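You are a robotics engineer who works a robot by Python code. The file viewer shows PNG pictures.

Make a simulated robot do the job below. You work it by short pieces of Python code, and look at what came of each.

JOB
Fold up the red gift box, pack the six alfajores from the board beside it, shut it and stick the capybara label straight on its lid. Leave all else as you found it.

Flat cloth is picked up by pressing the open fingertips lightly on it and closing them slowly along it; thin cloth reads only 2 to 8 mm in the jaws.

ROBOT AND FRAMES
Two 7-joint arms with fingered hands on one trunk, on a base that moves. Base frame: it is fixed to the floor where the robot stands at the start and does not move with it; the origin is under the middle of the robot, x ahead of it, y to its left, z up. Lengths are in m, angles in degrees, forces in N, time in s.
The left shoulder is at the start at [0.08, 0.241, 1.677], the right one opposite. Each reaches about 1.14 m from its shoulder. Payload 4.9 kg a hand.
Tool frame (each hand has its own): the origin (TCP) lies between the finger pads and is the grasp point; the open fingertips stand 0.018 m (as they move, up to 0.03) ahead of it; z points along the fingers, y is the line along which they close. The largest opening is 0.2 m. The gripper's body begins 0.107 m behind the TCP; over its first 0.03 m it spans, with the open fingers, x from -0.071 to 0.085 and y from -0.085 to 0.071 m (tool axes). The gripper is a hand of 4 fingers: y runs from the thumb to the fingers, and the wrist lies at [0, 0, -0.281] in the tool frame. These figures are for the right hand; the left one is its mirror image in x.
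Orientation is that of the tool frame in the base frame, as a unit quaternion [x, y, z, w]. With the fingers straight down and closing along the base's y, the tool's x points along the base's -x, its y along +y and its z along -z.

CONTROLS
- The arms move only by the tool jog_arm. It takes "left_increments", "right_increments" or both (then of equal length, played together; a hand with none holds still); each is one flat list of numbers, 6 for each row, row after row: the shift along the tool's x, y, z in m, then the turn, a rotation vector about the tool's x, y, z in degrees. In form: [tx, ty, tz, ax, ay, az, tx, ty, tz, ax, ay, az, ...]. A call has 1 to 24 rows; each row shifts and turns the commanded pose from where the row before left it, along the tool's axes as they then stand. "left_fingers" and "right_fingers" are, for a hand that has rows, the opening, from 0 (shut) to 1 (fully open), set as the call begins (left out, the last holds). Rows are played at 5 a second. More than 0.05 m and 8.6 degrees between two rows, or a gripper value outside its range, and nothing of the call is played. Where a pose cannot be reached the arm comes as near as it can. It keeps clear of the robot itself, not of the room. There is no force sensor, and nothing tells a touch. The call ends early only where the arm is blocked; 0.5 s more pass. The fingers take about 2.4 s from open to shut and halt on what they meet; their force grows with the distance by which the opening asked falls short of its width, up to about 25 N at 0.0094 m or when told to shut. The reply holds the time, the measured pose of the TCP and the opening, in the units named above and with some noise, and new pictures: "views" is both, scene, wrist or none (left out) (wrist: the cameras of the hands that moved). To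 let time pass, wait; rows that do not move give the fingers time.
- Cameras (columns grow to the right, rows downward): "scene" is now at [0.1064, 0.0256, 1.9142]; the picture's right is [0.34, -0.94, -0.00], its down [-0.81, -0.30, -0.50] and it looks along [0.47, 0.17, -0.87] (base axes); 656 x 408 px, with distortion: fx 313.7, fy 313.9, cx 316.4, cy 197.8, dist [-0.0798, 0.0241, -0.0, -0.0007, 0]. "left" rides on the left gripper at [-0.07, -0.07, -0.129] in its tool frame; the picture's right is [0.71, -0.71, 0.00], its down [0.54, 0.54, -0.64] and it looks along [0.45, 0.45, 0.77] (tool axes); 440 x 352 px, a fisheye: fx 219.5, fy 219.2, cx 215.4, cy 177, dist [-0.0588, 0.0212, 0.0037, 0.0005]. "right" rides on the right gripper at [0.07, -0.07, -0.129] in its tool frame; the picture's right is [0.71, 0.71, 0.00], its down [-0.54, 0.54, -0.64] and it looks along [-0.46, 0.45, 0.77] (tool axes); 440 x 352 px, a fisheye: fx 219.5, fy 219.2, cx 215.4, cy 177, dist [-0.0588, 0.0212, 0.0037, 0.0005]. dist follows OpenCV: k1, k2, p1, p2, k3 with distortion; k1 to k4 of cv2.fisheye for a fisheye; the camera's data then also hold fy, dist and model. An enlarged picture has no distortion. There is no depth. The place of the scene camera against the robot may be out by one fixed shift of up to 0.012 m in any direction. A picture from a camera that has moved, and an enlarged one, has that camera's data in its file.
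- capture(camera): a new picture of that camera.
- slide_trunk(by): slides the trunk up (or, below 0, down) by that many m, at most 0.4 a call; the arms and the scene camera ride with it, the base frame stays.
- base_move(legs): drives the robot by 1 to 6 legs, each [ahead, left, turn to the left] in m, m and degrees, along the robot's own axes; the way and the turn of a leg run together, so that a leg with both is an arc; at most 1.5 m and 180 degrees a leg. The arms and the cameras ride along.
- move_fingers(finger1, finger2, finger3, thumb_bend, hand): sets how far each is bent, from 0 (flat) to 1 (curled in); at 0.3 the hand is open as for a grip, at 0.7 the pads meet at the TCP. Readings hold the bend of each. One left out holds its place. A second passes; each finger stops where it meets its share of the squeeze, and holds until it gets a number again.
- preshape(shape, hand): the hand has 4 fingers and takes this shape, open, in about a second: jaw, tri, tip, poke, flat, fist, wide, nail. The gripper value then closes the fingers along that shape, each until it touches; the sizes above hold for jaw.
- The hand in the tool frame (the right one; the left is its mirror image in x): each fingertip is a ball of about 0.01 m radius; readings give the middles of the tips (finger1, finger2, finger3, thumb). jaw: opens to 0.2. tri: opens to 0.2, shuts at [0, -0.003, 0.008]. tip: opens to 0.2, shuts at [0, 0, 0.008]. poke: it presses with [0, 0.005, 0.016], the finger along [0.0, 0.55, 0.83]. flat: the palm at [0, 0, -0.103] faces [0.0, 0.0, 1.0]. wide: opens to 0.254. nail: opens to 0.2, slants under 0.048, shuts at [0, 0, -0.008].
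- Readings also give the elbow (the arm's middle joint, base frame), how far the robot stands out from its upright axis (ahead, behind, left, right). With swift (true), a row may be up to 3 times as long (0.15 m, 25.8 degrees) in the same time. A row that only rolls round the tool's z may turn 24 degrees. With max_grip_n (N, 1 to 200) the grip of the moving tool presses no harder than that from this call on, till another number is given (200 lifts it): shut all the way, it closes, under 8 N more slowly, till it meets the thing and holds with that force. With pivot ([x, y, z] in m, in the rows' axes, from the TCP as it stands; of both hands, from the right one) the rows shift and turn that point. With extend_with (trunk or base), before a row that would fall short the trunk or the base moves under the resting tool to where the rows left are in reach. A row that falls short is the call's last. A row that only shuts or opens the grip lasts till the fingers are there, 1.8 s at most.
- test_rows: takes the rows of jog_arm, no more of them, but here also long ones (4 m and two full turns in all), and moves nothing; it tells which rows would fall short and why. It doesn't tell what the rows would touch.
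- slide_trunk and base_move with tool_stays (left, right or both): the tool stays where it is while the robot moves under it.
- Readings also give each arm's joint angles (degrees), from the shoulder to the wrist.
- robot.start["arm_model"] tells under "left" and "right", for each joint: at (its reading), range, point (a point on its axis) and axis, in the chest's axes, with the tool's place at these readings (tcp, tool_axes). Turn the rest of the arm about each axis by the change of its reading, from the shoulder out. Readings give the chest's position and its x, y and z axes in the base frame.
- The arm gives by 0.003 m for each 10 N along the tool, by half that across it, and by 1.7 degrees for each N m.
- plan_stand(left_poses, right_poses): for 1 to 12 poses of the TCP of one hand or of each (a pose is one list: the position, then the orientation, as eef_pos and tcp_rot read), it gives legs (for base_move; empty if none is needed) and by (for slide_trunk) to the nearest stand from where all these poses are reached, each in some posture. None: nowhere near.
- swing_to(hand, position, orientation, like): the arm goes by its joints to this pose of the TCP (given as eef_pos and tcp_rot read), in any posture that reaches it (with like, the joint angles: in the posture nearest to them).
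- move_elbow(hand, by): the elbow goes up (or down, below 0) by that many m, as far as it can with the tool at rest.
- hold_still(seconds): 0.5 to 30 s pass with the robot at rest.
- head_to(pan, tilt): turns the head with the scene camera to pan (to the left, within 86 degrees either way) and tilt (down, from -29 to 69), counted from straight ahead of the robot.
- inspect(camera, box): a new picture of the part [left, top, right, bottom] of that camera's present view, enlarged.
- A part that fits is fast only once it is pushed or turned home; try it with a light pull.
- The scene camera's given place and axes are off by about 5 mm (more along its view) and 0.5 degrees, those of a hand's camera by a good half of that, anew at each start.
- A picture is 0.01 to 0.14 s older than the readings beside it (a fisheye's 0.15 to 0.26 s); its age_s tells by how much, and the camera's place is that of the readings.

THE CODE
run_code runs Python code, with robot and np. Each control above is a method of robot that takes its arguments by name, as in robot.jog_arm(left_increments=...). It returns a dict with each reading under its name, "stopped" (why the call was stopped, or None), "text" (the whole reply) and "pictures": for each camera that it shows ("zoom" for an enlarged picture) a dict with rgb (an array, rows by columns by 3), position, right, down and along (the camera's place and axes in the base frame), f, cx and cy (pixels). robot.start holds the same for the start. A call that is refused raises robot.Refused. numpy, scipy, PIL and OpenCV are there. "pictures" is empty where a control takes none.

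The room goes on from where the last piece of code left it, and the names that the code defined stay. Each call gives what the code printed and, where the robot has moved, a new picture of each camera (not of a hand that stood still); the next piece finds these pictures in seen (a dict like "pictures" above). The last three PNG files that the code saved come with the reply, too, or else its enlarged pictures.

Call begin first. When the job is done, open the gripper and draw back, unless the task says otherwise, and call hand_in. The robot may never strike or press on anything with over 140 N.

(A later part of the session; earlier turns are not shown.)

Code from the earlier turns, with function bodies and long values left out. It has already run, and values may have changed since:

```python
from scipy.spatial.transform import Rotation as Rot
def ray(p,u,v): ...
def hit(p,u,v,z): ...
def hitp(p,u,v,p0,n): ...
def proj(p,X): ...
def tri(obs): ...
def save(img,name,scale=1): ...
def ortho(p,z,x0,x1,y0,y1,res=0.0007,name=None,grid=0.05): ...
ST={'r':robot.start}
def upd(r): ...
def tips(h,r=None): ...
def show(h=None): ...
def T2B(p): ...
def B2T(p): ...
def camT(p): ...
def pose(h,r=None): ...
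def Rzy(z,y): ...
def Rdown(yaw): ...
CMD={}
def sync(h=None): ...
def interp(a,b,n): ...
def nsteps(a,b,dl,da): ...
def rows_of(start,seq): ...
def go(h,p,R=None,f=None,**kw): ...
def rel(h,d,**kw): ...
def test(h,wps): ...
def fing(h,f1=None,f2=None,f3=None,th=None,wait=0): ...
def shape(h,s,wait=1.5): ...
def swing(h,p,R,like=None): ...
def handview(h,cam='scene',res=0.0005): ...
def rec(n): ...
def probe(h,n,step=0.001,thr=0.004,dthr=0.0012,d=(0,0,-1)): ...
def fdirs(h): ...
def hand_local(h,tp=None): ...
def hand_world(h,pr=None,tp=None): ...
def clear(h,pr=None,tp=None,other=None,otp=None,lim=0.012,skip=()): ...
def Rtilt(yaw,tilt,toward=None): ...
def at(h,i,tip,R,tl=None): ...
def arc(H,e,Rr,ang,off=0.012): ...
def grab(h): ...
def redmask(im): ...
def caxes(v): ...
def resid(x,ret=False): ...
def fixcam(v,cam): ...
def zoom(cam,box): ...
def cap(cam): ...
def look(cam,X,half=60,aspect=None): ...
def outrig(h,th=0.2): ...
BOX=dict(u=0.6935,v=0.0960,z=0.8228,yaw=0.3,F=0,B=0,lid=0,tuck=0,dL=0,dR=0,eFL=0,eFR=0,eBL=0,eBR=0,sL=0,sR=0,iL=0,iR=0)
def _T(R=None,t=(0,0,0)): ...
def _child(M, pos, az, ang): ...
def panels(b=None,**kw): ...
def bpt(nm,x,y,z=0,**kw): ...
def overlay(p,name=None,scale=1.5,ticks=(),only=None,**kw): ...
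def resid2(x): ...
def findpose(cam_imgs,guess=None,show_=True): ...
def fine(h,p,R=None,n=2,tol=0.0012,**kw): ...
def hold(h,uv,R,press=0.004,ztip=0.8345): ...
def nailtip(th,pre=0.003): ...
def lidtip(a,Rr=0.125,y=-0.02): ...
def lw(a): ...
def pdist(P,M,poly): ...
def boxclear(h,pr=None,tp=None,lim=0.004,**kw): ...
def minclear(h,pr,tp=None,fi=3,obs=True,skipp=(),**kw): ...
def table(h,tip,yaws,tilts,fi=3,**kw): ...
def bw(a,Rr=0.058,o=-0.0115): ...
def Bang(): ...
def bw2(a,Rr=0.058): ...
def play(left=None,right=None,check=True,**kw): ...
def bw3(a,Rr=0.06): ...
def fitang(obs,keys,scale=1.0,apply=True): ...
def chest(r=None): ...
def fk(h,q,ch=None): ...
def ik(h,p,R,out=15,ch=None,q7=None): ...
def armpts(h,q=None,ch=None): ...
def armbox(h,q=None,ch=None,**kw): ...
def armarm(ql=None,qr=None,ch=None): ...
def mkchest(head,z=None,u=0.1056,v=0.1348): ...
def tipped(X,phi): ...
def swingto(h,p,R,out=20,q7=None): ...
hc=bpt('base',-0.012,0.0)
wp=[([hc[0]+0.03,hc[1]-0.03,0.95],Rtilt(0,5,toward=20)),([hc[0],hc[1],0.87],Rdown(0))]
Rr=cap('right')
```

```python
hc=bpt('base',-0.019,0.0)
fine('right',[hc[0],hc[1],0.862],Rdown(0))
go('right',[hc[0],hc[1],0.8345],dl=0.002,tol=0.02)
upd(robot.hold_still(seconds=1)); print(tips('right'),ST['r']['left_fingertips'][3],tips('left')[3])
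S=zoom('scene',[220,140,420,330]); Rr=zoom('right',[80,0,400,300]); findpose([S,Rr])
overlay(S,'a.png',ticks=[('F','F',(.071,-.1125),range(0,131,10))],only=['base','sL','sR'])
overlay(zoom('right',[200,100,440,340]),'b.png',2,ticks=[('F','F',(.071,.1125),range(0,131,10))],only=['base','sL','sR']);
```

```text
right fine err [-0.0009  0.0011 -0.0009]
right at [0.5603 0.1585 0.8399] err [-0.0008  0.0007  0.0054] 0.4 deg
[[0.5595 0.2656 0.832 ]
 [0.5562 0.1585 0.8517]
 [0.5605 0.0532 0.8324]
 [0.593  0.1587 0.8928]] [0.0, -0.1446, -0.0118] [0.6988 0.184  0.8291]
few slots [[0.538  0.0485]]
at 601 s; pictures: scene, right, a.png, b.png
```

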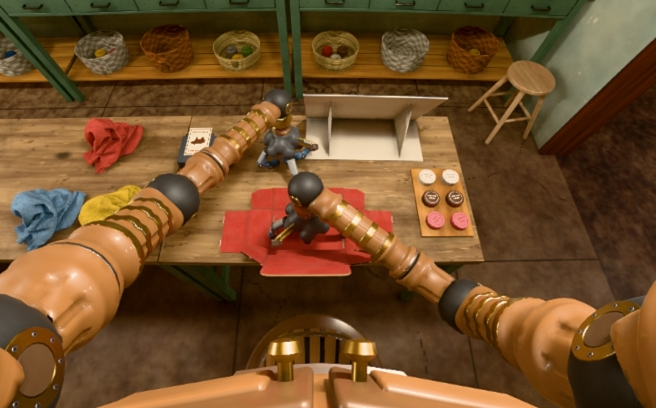

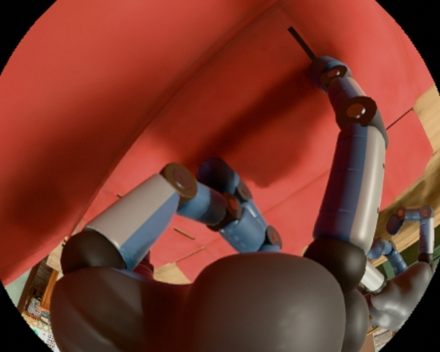

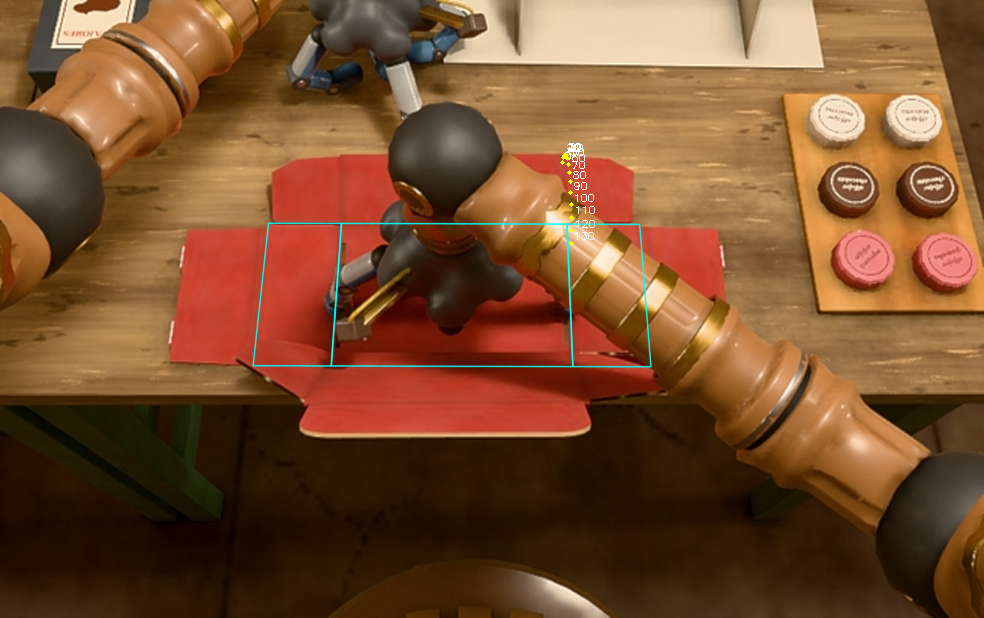

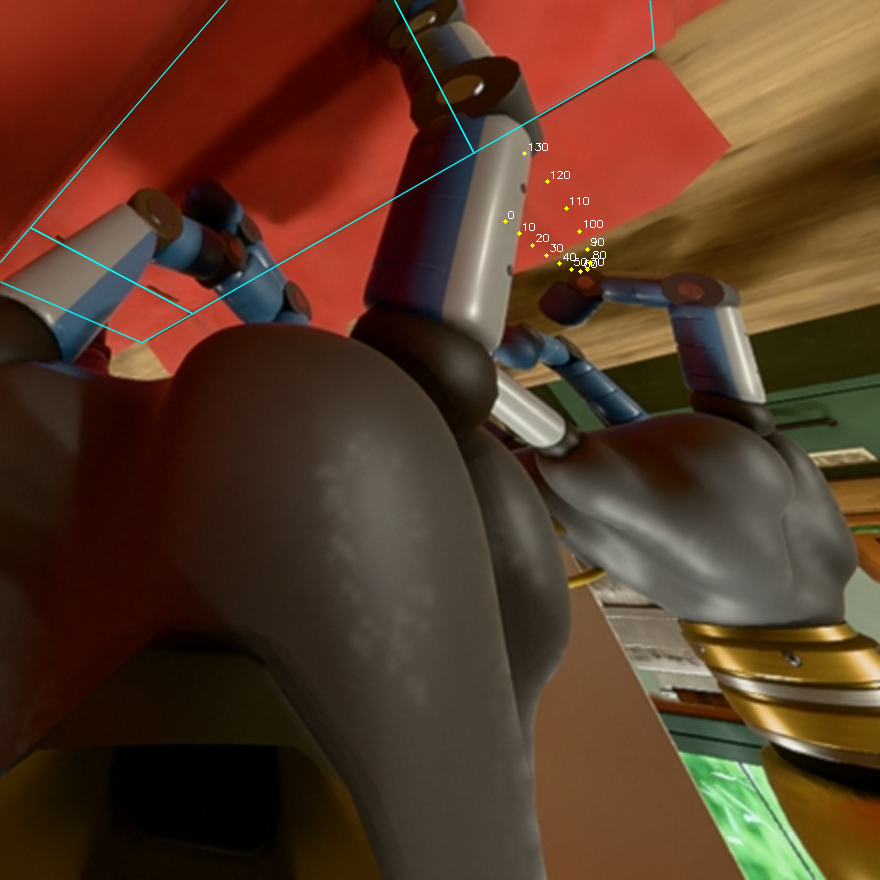

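```python
def Fang():
    t=tips('left')[3]; l=np.linalg.inv(panels()['base'][0])@np.r_[t,1]; x,z=(l[0]-0.0745),l[2]
    Rr=np.hypot(x,z); return float(np.degrees(np.arctan2(z,x)+np.arcsin(0.011/Rr)).round(1)),float(round(Rr,4)),float(l[1].round(4))
def fw(a,Rr=0.056):
    R=Rtilt(20,np.interp(a,[35,65,95,125],[6,18,18,14]))
    return at('left',3,bpt('F',Rr,0.018,-0.0115,F=a),R)
for a in (42,60,90,110,125): print(a,clear('left',fw(a)),boxclear('left',fw(a),F=a))
for a,Rr_ in ((36,0.05),(46,0.053),(56,0.056),(66,0.056),(76,0.056),(86,0.056),(96,0.056)):
    go('left',*fw(a,Rr_),dl=0.004,quiet=True)
    print(a,Fang(),ST['r']['left_fingertips'][3],tips('right')[[0,2],2])
S=zoom('scene',[220,140,420,330])
overlay(S,'a.png',ticks=[('eFL','F',(.069,-.054),range(60,131,10))],only=['base','sL','sR','iL','iR'])
overlay(zoom('right',[200,0,440,240]),'b.png',2,ticks=[('eFL','F',(.069,-.054),range(0,131,10))],only=['base','sL','sR']);
```

```text
42 {} {'F:thT': -0.003, 'F:th': -0.005}
60 {'table:f1': 0.01, 'table:f3': 0.012} {'F:thT': -0.0, 'F:th': 0.001}
90 {} {'F:thT': 0.0}
110 {'hand:th-f2': 0.017} {'F:thT': 0.0}
125 {'hand:th-f2': 0.007} {'F:thT': 0.0}
36 (33.6, 0.0516, 0.0189) [0.0005, -0.1456, -0.0129] [0.832  0.8324]
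46 (40.4, 0.0541, 0.0179) [0.0001, -0.1432, -0.0113] [0.832  0.8324]
56 (56.3, 0.0561, 0.0162) [0.0001, -0.1467, -0.0141] [0.8327 0.8333]
66 (54.4, 0.0548, 0.019) [0.0008, -0.1392, -0.0095] [0.8323 0.8324]
76 (80.9, 0.063, 0.0158) [0.0006, -0.1481, -0.0164] [0.8321 0.8326]
86 (84.6, 0.0591, 0.0157) [0.0004, -0.1499, -0.0167] [0.8321 0.8326]
96 (92.9, 0.0567, 0.0179) [0.0004, -0.1499, -0.0167] [0.8321 0.8326]
at 610 s; pictures: scene, left, a.png, b.png
```

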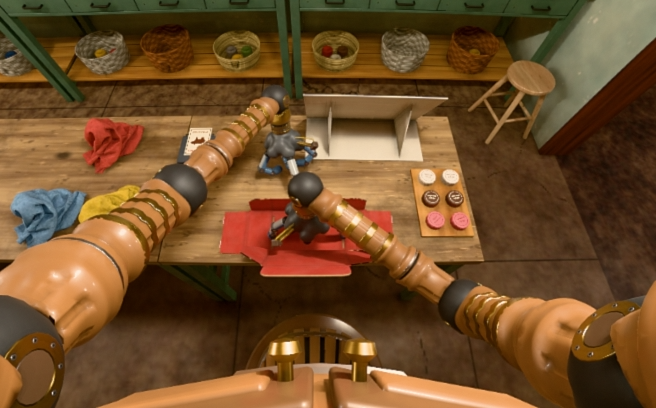

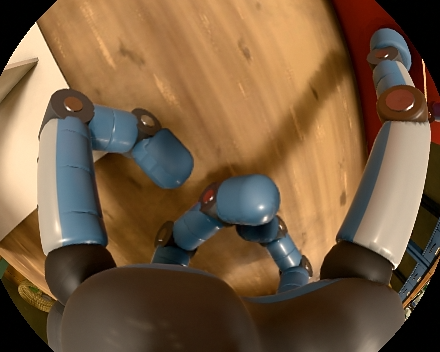

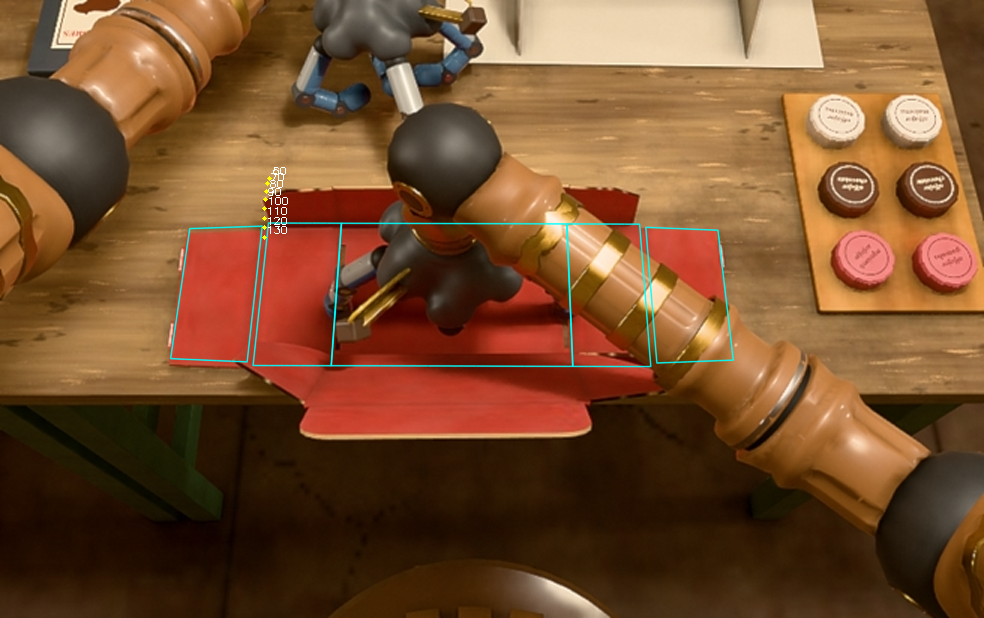

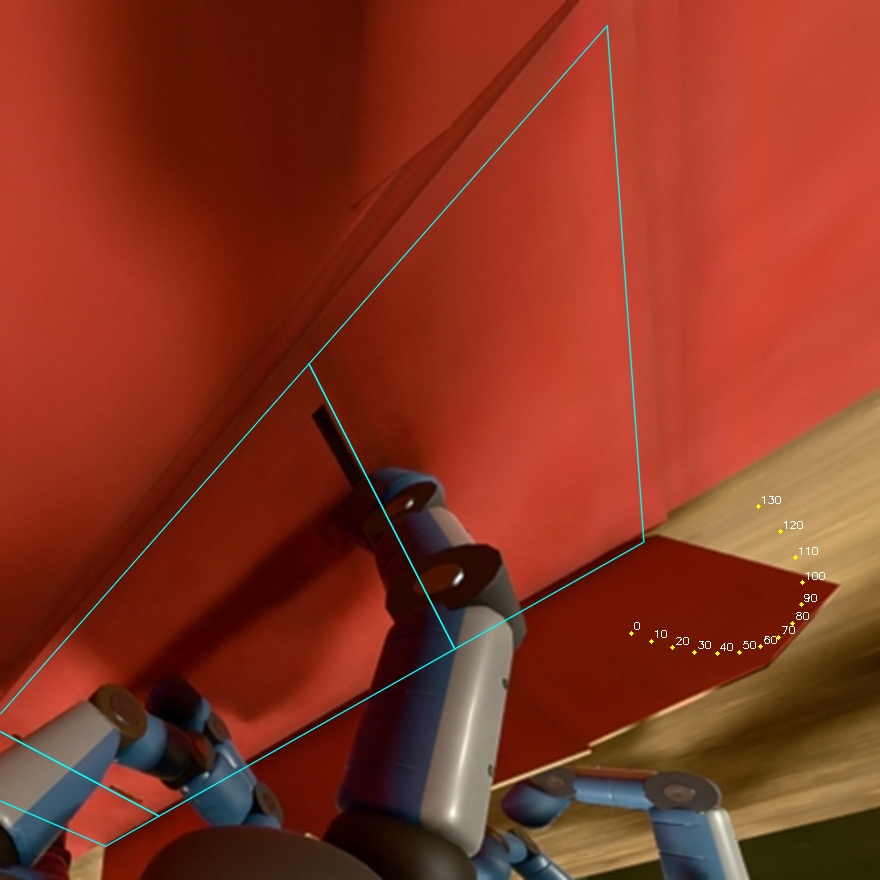

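```python
for a in (104,112,119,125):
    go('left',*fw(a),dl=0.004,quiet=True)
    print(a,Fang(),ST['r']['left_fingertips'][3],tips('right')[[0,2],2])
upd(robot.hold_still(seconds=1.5)); print(Fang())
S=zoom('scene',[220,140,420,330])
overlay(S,'a.png',ticks=[('eFL','F',(.069,-.054),range(60,141,10))],only=['base','sL','sR','iL','iR'])
for a in (110,95,80): go('left',*fw(a),dl=0.008,quiet=True)
rel('left',[0.02,0.01,0.03],quiet=True)
S=zoom('scene',[235,185,335,275])
overlay(S,'b.png',ticks=[('eFL','F',(.069,-.054),range(60,121,10))],only=['base','sL','sR','iL','iR']);
```

```text
104 (98.5, 0.0562, 0.0185) [0.0, -0.1476, -0.0161] [0.8321 0.8328]
112 (109.8, 0.0575, 0.0177) [-0.0005, -0.1485, -0.0153] [0.8317 0.8328]
119 (116.2, 0.0576, 0.019) [-0.0003, -0.1475, -0.0153] [0.8317 0.8328]
125 (119.6, 0.0603, 0.0196) [-0.0003, -0.1459, -0.0147] [0.8312 0.831 ]
(122.2, 0.057, 0.0195)
at 620 s; pictures: scene, left, a.png, b.png
```

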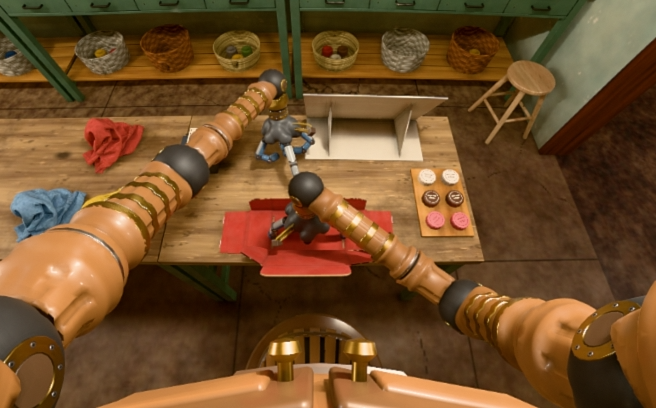

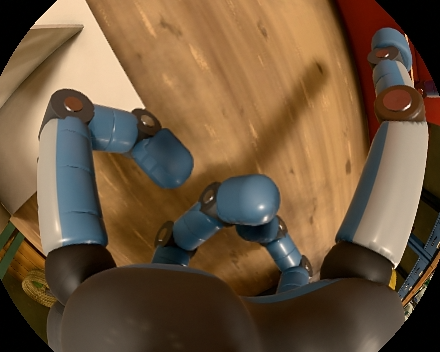

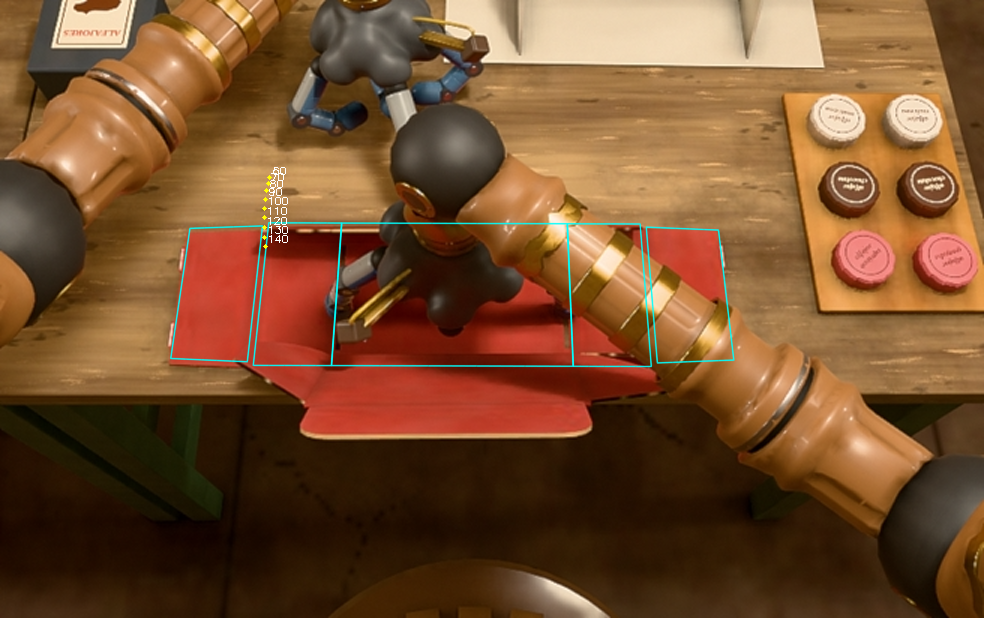

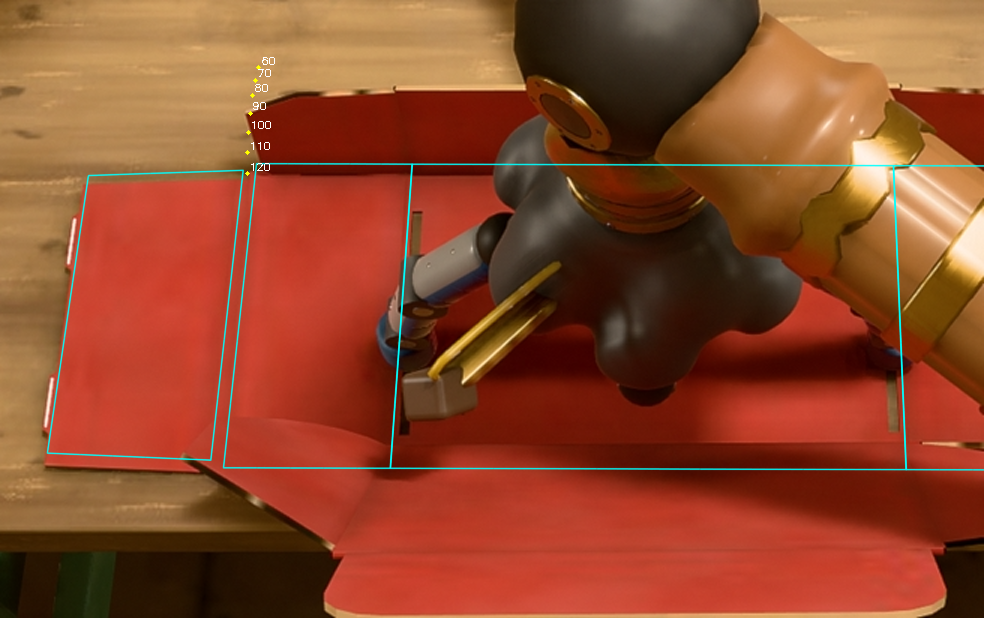

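```python
BOX.update(F=85,u=0.575)
rel('right',[0,0,0.012],dl=0.003,quiet=True,tol=0.02); rel('right',[0.015,0,0.09],quiet=True)
go('right',[0.62,-0.08,0.98],Rtilt(0,12,toward=20),quiet=True)
go('left',[0.76,0.30,0.97],Rdown(10),quiet=True); shape('left','jaw',0.5)
play(left=[([0.68,0.42,0.98],Rdown(-60)),([0.58,0.46,0.95],Rtilt(-135,25,toward=-90))]); show('left')
def sideview(h,names=('a.png','b.png')):
    s=1 if h=='left' else -1
    L=look(h,bpt('base',0,s*0.1,0.04),95); S=look('scene',bpt('base',0,0,0.03),62); findpose([L,S])
    tk=[('B','B',(.073,-s*.1125),range(70,111,5)),('F','F',(.071,s*.1125),range(70,111,5))]
    overlay(L,names[0],2.2,ticks=tk); overlay(S,names[1]); return L,S
L,S=sideview('left')
```

```text
left at [0.5817 0.4603 0.9496] err [ 0.0017  0.0003 -0.0004] 0.2 deg
left p [0.5817 0.4603 0.9496] z [-0.001 -0.42  -0.907] y [-0.707 -0.641  0.298] gap 0.1992 bend [0.3, 0.3, 0.3, 0.3] q [91.7, 59.9, -113.4, 113.9, 75.3, -71.7, -109.1]
box [0.5757 0.1588] yaw 1.01 6 res 0.0038
at 634 s; pictures: scene, right, left, a.png, b.png
```

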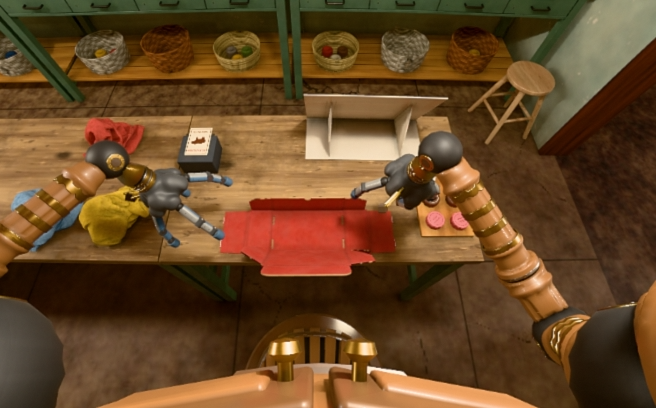

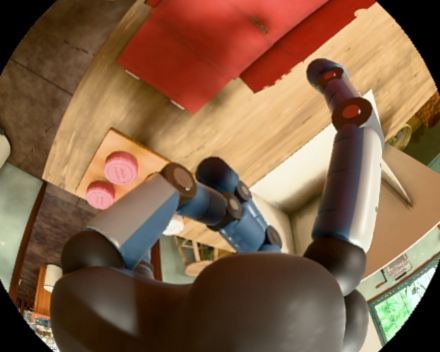

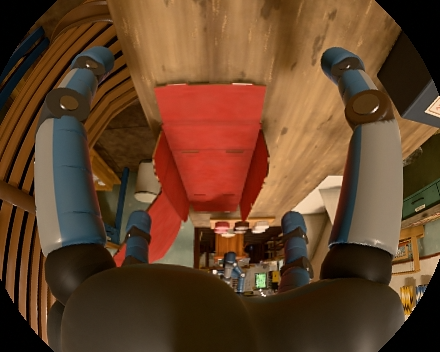

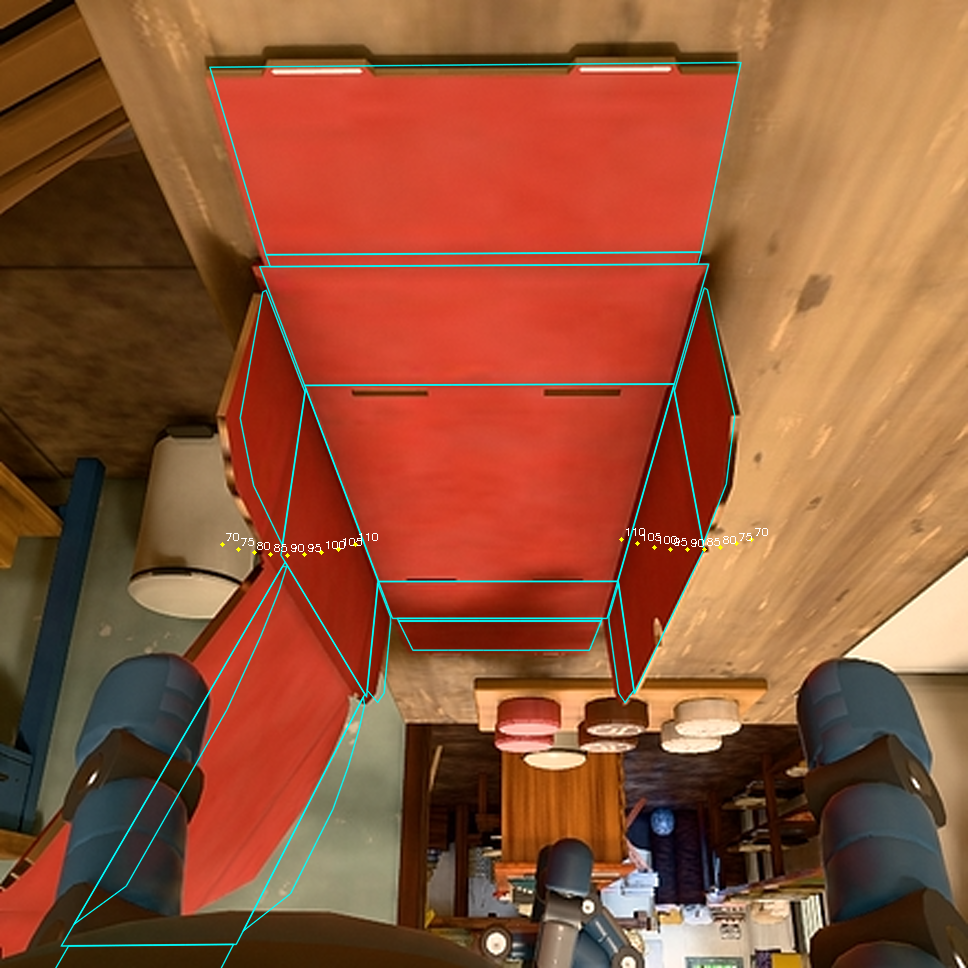

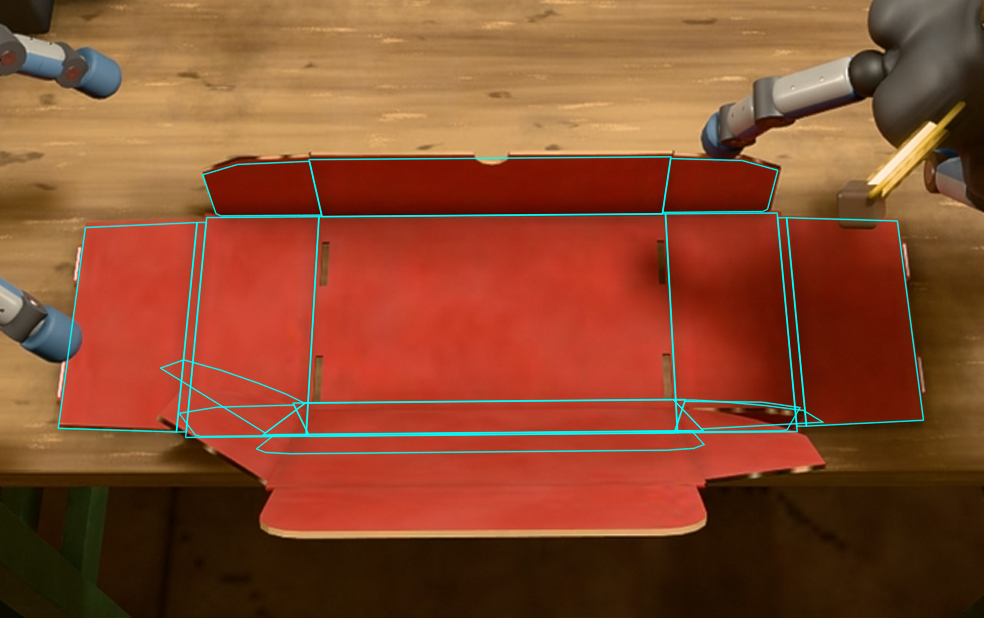

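```python
BOX.update(F=85,B=85,lid=-35)
def sidepinch_shape(h):
    shape(h,'poke',2); fing(h,th=0.3,wait=0.5); fing(h,f2=0.3,wait=0.5); fing(h,f3=1.0,wait=1.5); print(h,ST['r'][h+'_fingertips'])
go('left',[0.58,0.46,1.0],Rdown(-90),quiet=True) if False else None
play(left=[([0.60,0.45,0.97],Rtilt(-70,35,toward=-90)),([0.58,0.42,0.95],Rtilt(0,62,toward=-90))]); show('left')
sidepinch_shape('left')
def sp(h,v,z,tilt=65):
    s=1 if h=='left' else -1
    R=Rot.from_euler('z',BOX['yaw'],degrees=True)*Rtilt(0,tilt,toward=-90*s)
    return (bpt('base',0,s*v,z)-R.apply([0,0,0.008]),R)
for v in (0.2,0.15,0.09): w=sp('left',v,0.052); print(v,w[0],clear('left',w),boxclear('left',w,lim=0.008))
tp=np.array(ST['r']['left_fingertips']); tp[1]=[0,0.048,0.008]; tp[3]=[0,-0.048,0.008]
print(boxclear('left',w,tp,F=128,B=128,lim=0.008))
test('left',[sp('left',0.2,0.052),sp('left',0.09,0.052)])
```

```text
left at [0.5797 0.4188 0.9528] err [-0.0003 -0.0012  0.0028] 0.3 deg
left p [0.5797 0.4188 0.9528] z [-0.002 -0.882 -0.471] y [ 1.    -0.    -0.005] gap 0.1992 bend [0.3, 0.3, 0.3, 0.3] q [98.9, 44.6, -108.1, 93.5, 105.5, -79.4, -5.5]
left [[-0.0342, -0.0004, -0.0379], [-0.0004, 0.0808, 0.0085], [-0.0136, -0.0006, -0.0419], [-0.0003, -0.1165, 0.0073]]
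0.2 [0.572  0.366  0.8764] {} {'eFL:f2T': 0.007}
0.15 [0.5729 0.316  0.8764] {} {'eFL:f2': -0.005, 'eFL:f2T': -0.01}
0.09 [0.574  0.256  0.8764] {} {'F:f2': -0.005, 'F:f2T': -0.01, 'eFL:f2': -0.0, 'eFL:f2T': 0.007}
{'F:f2T': -0.0, 'B:thT': -0.0, 'lid:thT': 0.008, 'dL:f1': -0.008, 'dL:f3': 0.003, 'dL:f1T': 0.007, 'dL:f3T': 0.002, 'dL:palm': 0.006}
every row is in reach
left fingertips at the last pose, as now bent (base frame): [[0.607, 0.193, 0.924], [0.684, 0.157, 0.873], [0.608, 0.205, 0.907], [0.488, 0.181, 0.874]]
at 648 s; pictures: scene, left
```

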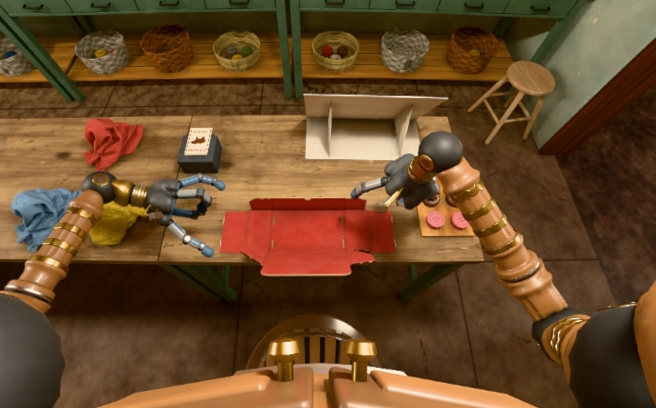

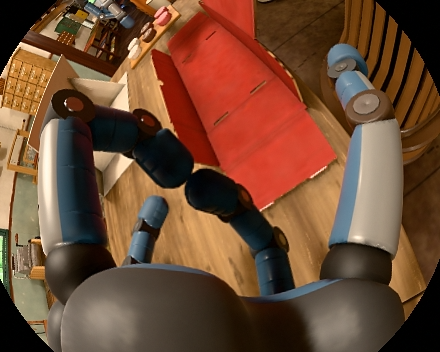

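```python
fing('left',f2=0.3,th=0.3,wait=1.5); print(ST['r']['left_fingertips'])
w=sp('left',0.09,0.052); print(boxclear('left',w,lim=0.008))
go('left',*sp('left',0.2,0.052),quiet=True); fine('left',*w,dl=0.015)
def wallangs(h):
    out=[]
    for i in (1,3):
        l=np.linalg.inv(panels()['base'][0])@np.r_[tips(h)[i],1]; x,z=abs(l[0])-0.0745,l[2]
        out.append(round(float(np.degrees(np.arctan2(z,x)+np.arcsin(0.011/np.hypot(x,z)))),1))
    return out,round(np.mean(out),1)
for b in (0.40,0.45,0.50):
    fing('left',f2=b,th=b,wait=0.7); print(b,np.array(ST['r']['left_fingertips'])[[1,3]].tolist(),wallangs('left'))
S=look('scene',bpt('base',0,0,0.03),75); a=wallangs('left')[1]; overlay(S,'a.png',F=a,B=a);
```

```text
[[-0.0342, -0.0004, -0.0379], [-0.0005, 0.11, 0.008], [-0.0257, -0.0006, -0.0572], [-0.0003, -0.1165, 0.0073]]
{}
left fine err [ 0.0017 -0.0003 -0.0003]
0.4 [[0.0002, 0.0851, 0.0078], [0.0, -0.0862, 0.008]] ([88.8, 90.9], np.float64(89.8))
0.45 [[-0.0005, 0.0741, 0.0086], [-0.0007, -0.0652, 0.0058]] ([101.3, 112.9], np.float64(107.1))
0.5 [[0.0, 0.0657, 0.008], [0.0003, -0.0559, 0.0074]] ([110.6, 122.4], np.float64(116.5))
at 662 s; pictures: scene, left, a.png
```

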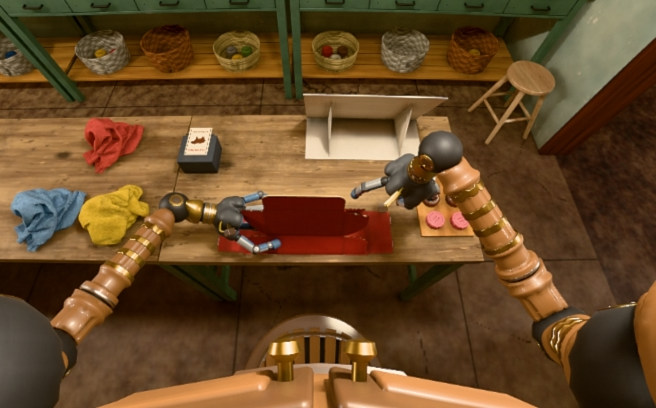

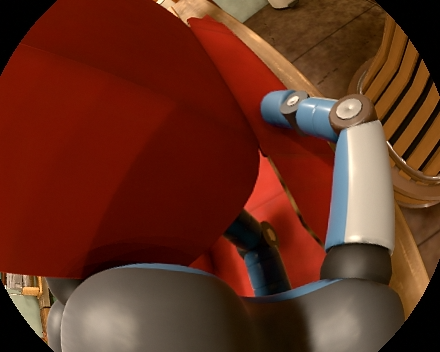

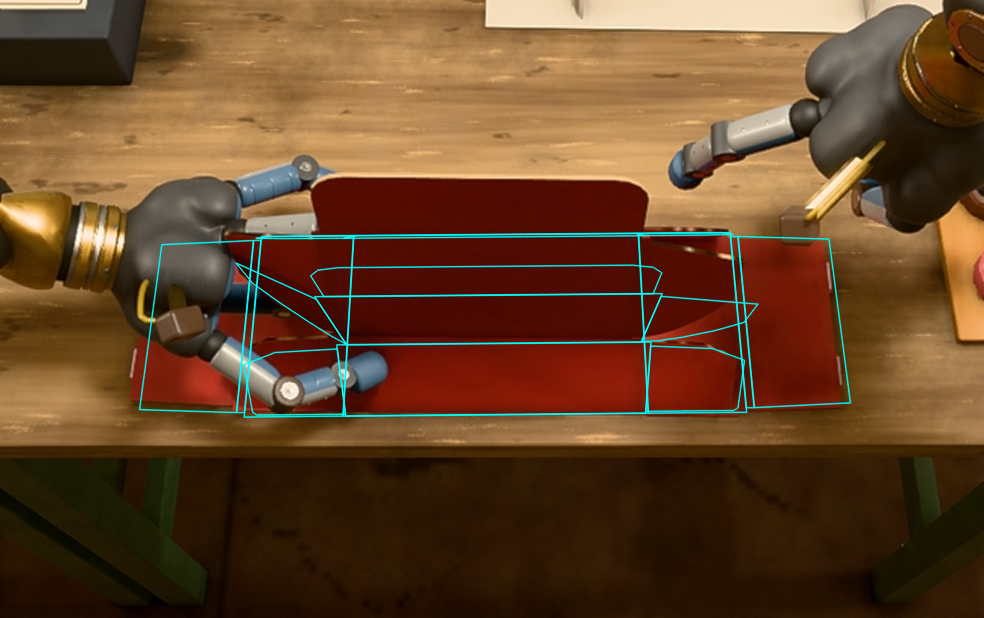

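```python
for b2,bt in ((0.53,0.51),(0.56,0.525)):
    fing('left',f2=b2,th=bt,wait=0.7); print(np.array(ST['r']['left_fingertips'])[[1,3]].tolist(),wallangs('left'))
upd(robot.hold_still(seconds=1)); print(wallangs('left'))
S=look('scene',bpt('base',0,0,0.03),75); a=wallangs('left')[0]; overlay(S,'c.png',F=a[0],B=a[1],lid=-25)
fing('left',f2=0.42,th=0.42,wait=0.7); fing('left',f2=0.3,th=0.3,wait=1)
go('left',*sp('left',0.24,0.06),quiet=True)
BOX.update(F=90,B=90,lid=-25)
L=look('left',bpt('base',0,0.08,0.04),100); S=look('scene',bpt('base',0,0,0.03),62); findpose([L,S])
tk=[('B','B',(.073,-.1125),range(70,111,5)),('F','F',(.071,.1125),range(70,111,5))]
overlay(L,'a.png',2.2,ticks=tk); overlay(S,'b.png');
```

```text
[[-0.0001, 0.0627, 0.009], [0.0004, -0.0465, 0.0023]] ([113.9, 128.8], np.float64(121.4))
[[0.0003, 0.0532, 0.0091], [0.0, -0.0563, 0.0081]] ([123.0, 121.8], np.float64(122.4))
([123.0, 121.8], np.float64(122.4))
box [0.5749 0.1621] yaw 1.30 3 res 0.0004
at 673 s; pictures: scene, left, c.png, a.png, b.png
```

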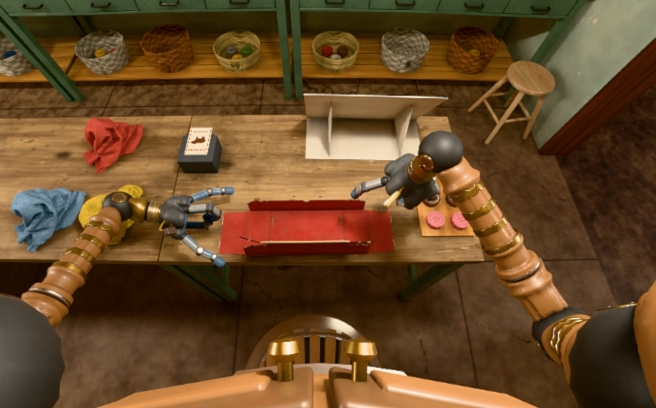

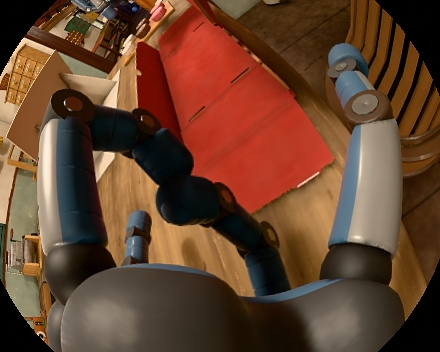

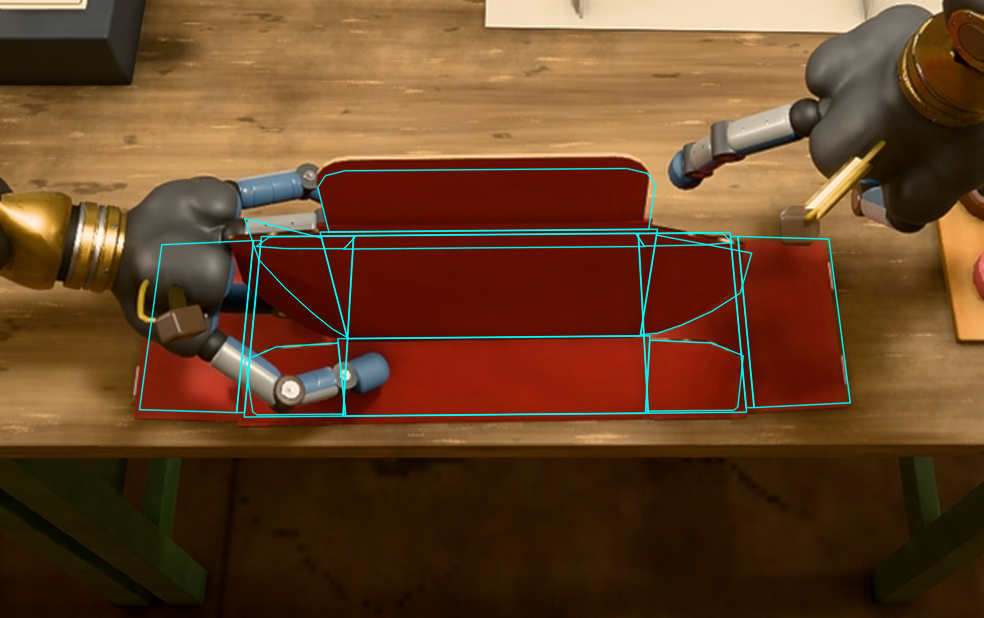

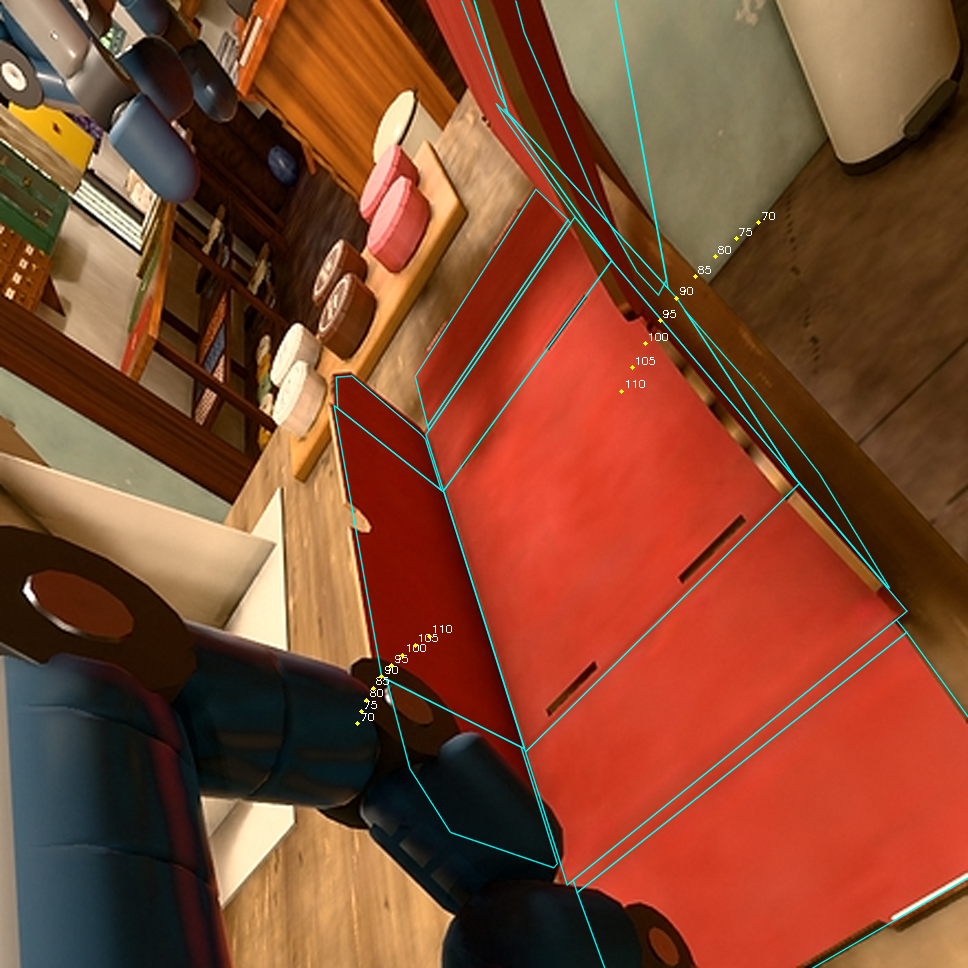

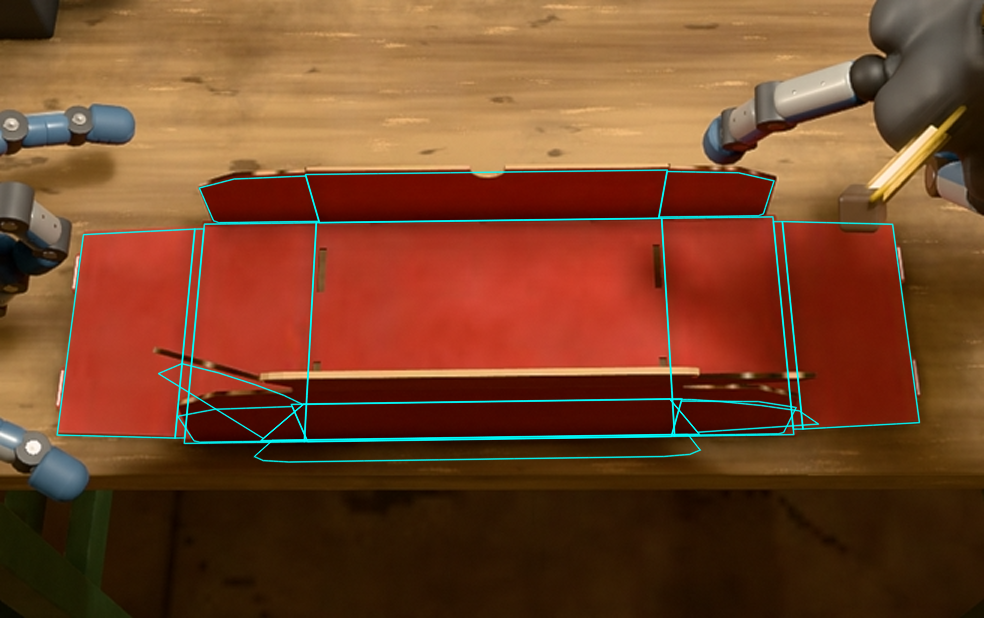

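```python
BOX.update(F=88,B=98,lid=-18)
fing('left',f2=0.45,th=0.55,wait=1)
Rs=sp('left',0,0)[1]
def tk_(B,lid,o=0.012): return at('left',1,bpt('tuck',0.042,-0.075,o,B=B,lid=lid),Rs)
w0=tk_(98,-18,0.035); w1=tk_(86,-34)
print(w0[0],boxclear('left',w0,lim=0.01),w1[0],boxclear('left',w1,B=86,lid=-34,lim=0.01))
wp=[(CMD['left'][0]+[0,0.02,0.2],Rs),(w0[0]+[0,0.1,0],Rs),w0,tk_(94,-23),tk_(90,-28),w1]
test('left',wp)
play(left=wp[:3],quiet=True); play(left=wp[3:],dl=0.008)
S=look('scene',bpt('base',0,0,0.03),75); overlay(S,'c.png',B=86,lid=-34)
play(left=[tk_(92,-26,0.03),(tk_(92,-26,0.03)[0]+[0,0.12,0],Rs)],dl=0.012,quiet=True)
fing('left',f2=0.3,th=0.3)
go('left',*sp('left',0.26,0.06),quiet=True)
BOX.update(B=90,lid=-30)
L=look('left',bpt('base',0,0.08,0.04),100); S=look('scene',bpt('base',0,0,0.03),62); findpose([L,S])
overlay(L,'a.png',2.2,ticks=tk); overlay(S,'b.png');
```

```text
[0.4372 0.2413 1.0868] {} [0.3143 0.2385 1.0519] {'tuck:f2': 0.009, 'tuck:f2T': 0.0}
left hand would fall short: row 5, 6 (row 5: joint 1, 3 at its end (1 is at the shoulder); short by 0.005 m and 0.0 degrees; another posture of the arm reaches the last pose; with extend_with the robot looks for a place from which the rows are in reach)
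left fingertips at the last pose, as now bent (base frame): [[0.347, 0.211, 1.099], [0.416, 0.176, 1.048], [0.349, 0.232, 1.1], [0.3, 0.19, 1.049]]
left at [0.3538 0.2376 1.0697] err [ 0.0395 -0.001   0.0178] 0.2 deg

Traceback (most recent call last):
  File "code88", line 10, in <module>
    play(left=wp[:3],quiet=True); play(left=wp[3:],dl=0.008)
                                  ~~~~^^^^^^^^^^^^^^^^^^^^^^
  File "code60", line 19, in play
    return _play(left=left,right=right,**kw)
  File "code56", line 28, in play
    raise RuntimeError('move fell short')
RuntimeError: move fell short
at 683 s; pictures: scene, left
```

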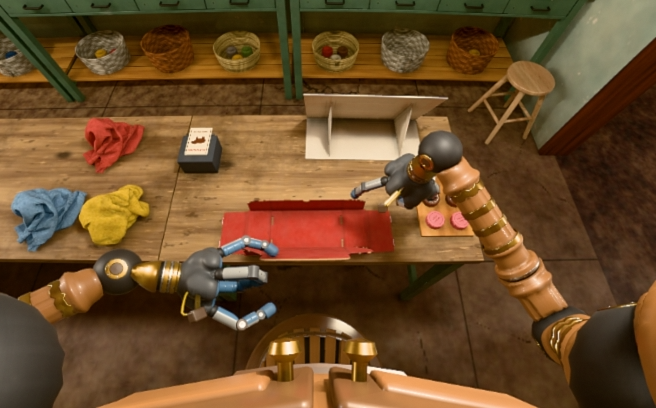

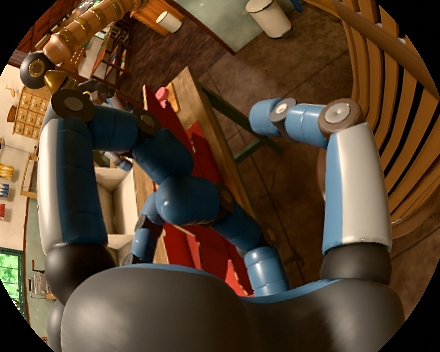

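```python
fing('left',f2=0.53,wait=1); print(tips('left')[1])
fing('left',f2=0.36,wait=1)
go('left',CMD['left'][0]+[0.03,0.0,0.005],quiet=True,tol=0.03); sync('left'); go('left',CMD['left'][0]+[0.02,0.12,0.0],quiet=True)
fing('left',f2=0.3,th=0.3)
go('left',*sp('left',0.26,0.06),quiet=True); show('left')
BOX.update(B=90,lid=-28)
L=look('left',bpt('base',0,0.08,0.04),100); S=look('scene',bpt('base',0,0,0.03),62); findpose([L,S])
overlay(L,'a.png',2.2,ticks=tk); overlay(S,'b.png');
```

```text
[0.4046 0.2312 1.0672]
left p [0.5673 0.4311 0.883 ] z [ 0.016 -0.906 -0.424] y [ 1.     0.02  -0.006] gap 0.1141 bend [0.75, 0.3, 1.0, 0.3] q [86.4, 58.5, -126.3, 81.3, 134.9, -62.3, -28.1]
box [0.5752 0.1625] yaw 1.41 4 res 0.0069
at 693 s; pictures: scene, left, a.png, b.png
```

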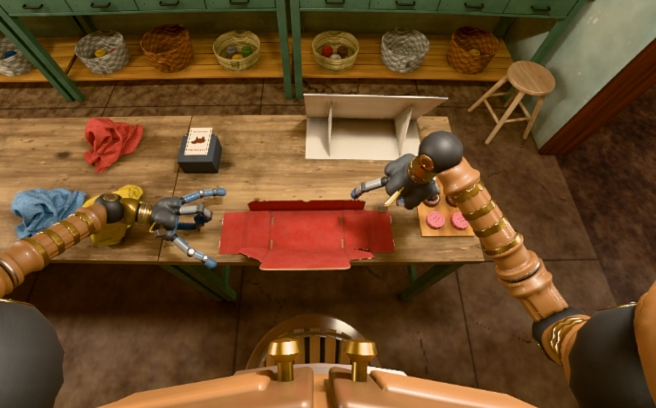

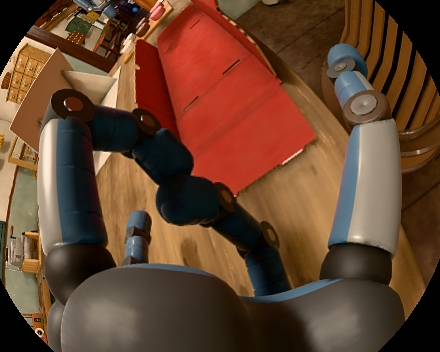

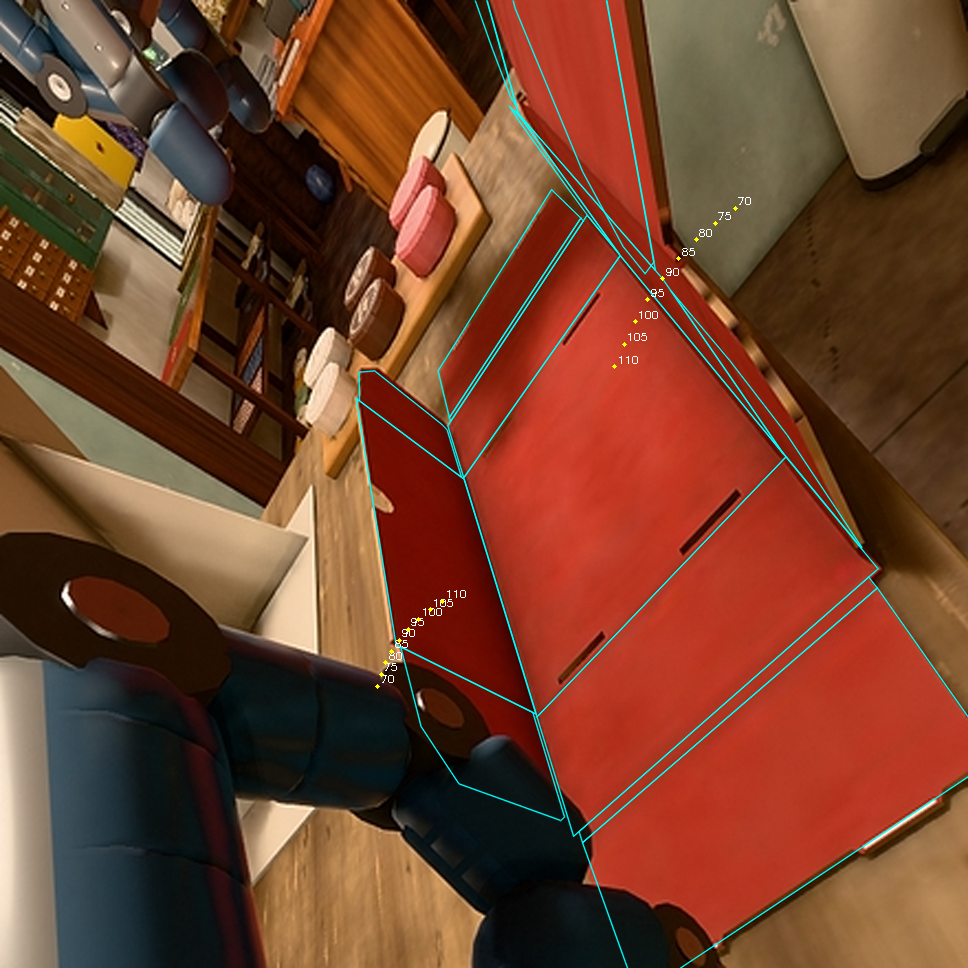

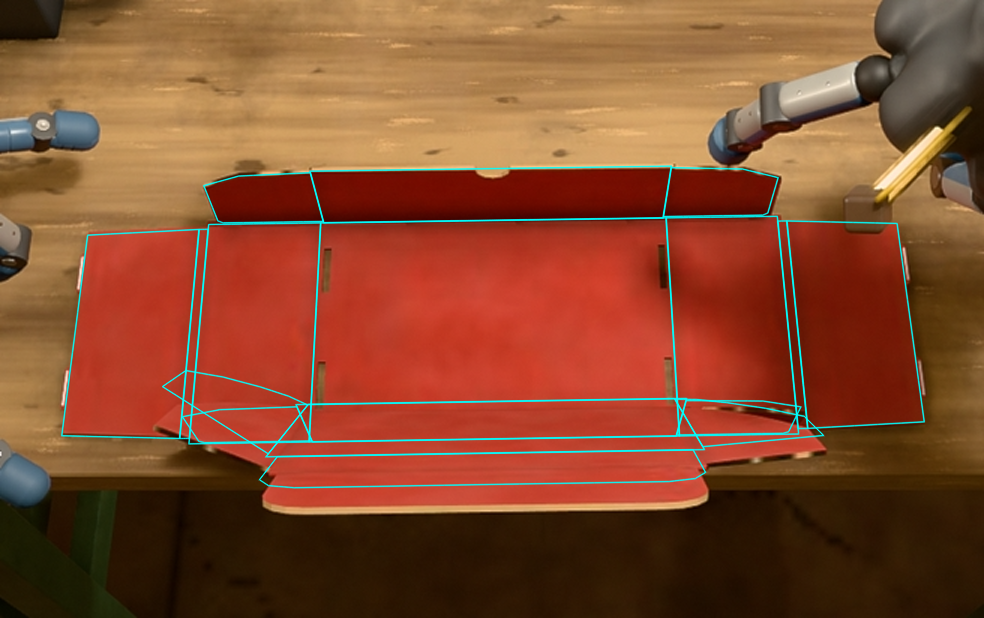

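```python
BOX.update(B=86.5,lid=-30,dL=16)
shape('right','jaw',1)
def sp(h,v,z,tilt=68,du=0):
    s=1 if h=='left' else -1
    R=Rot.from_euler('z',BOX['yaw'],degrees=True)*Rtilt(0,tilt,toward=-90*s)
    return (bpt('base',du,s*v,z)-R.apply([0,0,0.008]),R)
w=sp('right',0.22,0.16); print(ik('right',*w,35)); show('right')
test('right',[w]); go('right',*w)
sidepinch_shape('right'); fing('right',f2=0.3,th=0.3,wait=1.5); print(ST['r']['right_fingertips'])
for h in ('left','right'):
    for v in (0.16,0.094):
        w=sp(h,v,0.042); print(h,v,clear(h,w),boxclear(h,w,lim=0.006) if v>0.1 else '')
    test(h,[sp(h,0.2,0.06),sp(h,0.16,0.042),sp(h,0.09,0.042)])
```

```text
(array([-75.8227, -25.3362,  79.8679,  97.489 ,  93.1083, -94.1033,   1.0637]), np.float64(2.2520225522852656e-13), np.float64(5.943037387627997e-11))
right p [ 0.6201 -0.0787  0.9805] z [ 0.19   0.072 -0.979] y [ 0.982 -0.007  0.19 ] gap 0.1998 bend [0.3, 0.3, 0.3, 0.3] q [84.8, 32.6, -106.8, 126.9, 30.1, -101.0, 38.0]
every row is in reach
right fingertips at the last pose, as now bent (base frame): [[0.572, -0.094, 1.083], [0.676, -0.148, 0.981], [0.562, -0.176, 0.879], [0.458, -0.124, 0.981]]
right at [ 0.5803 -0.0646  0.9832] err [-0.0005  0.0003 -0.0008] 0.2 deg
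right [[0.0348, 0.0003, -0.0398], [0.0003, 0.0826, 0.0081], [0.0145, -0.0004, -0.0415], [0.0, -0.1156, 0.0071]]
[[0.0348, 0.0003, -0.0398], [-0.0004, 0.1093, 0.008], [0.0265, 0.0006, -0.0571], [0.0, -0.1156, 0.0071]]
left 0.16 {} {}
left 0.094 {} 
every row is in reach
left fingertips at the last pose, as now bent (base frame): [[0.606, 0.203, 0.911], [0.712, 0.161, 0.862], [0.608, 0.223, 0.911], [0.487, 0.187, 0.862]]
right 0.16 {} {}
right 0.094 {} 
every row is in reach
right fingertips at the last pose, as now bent (base frame): [[0.578, -0.037, 0.913], [0.69, -0.019, 0.863], [0.576, -0.057, 0.911], [0.466, 0.005, 0.863]]
at 711 s; pictures: scene, right
```

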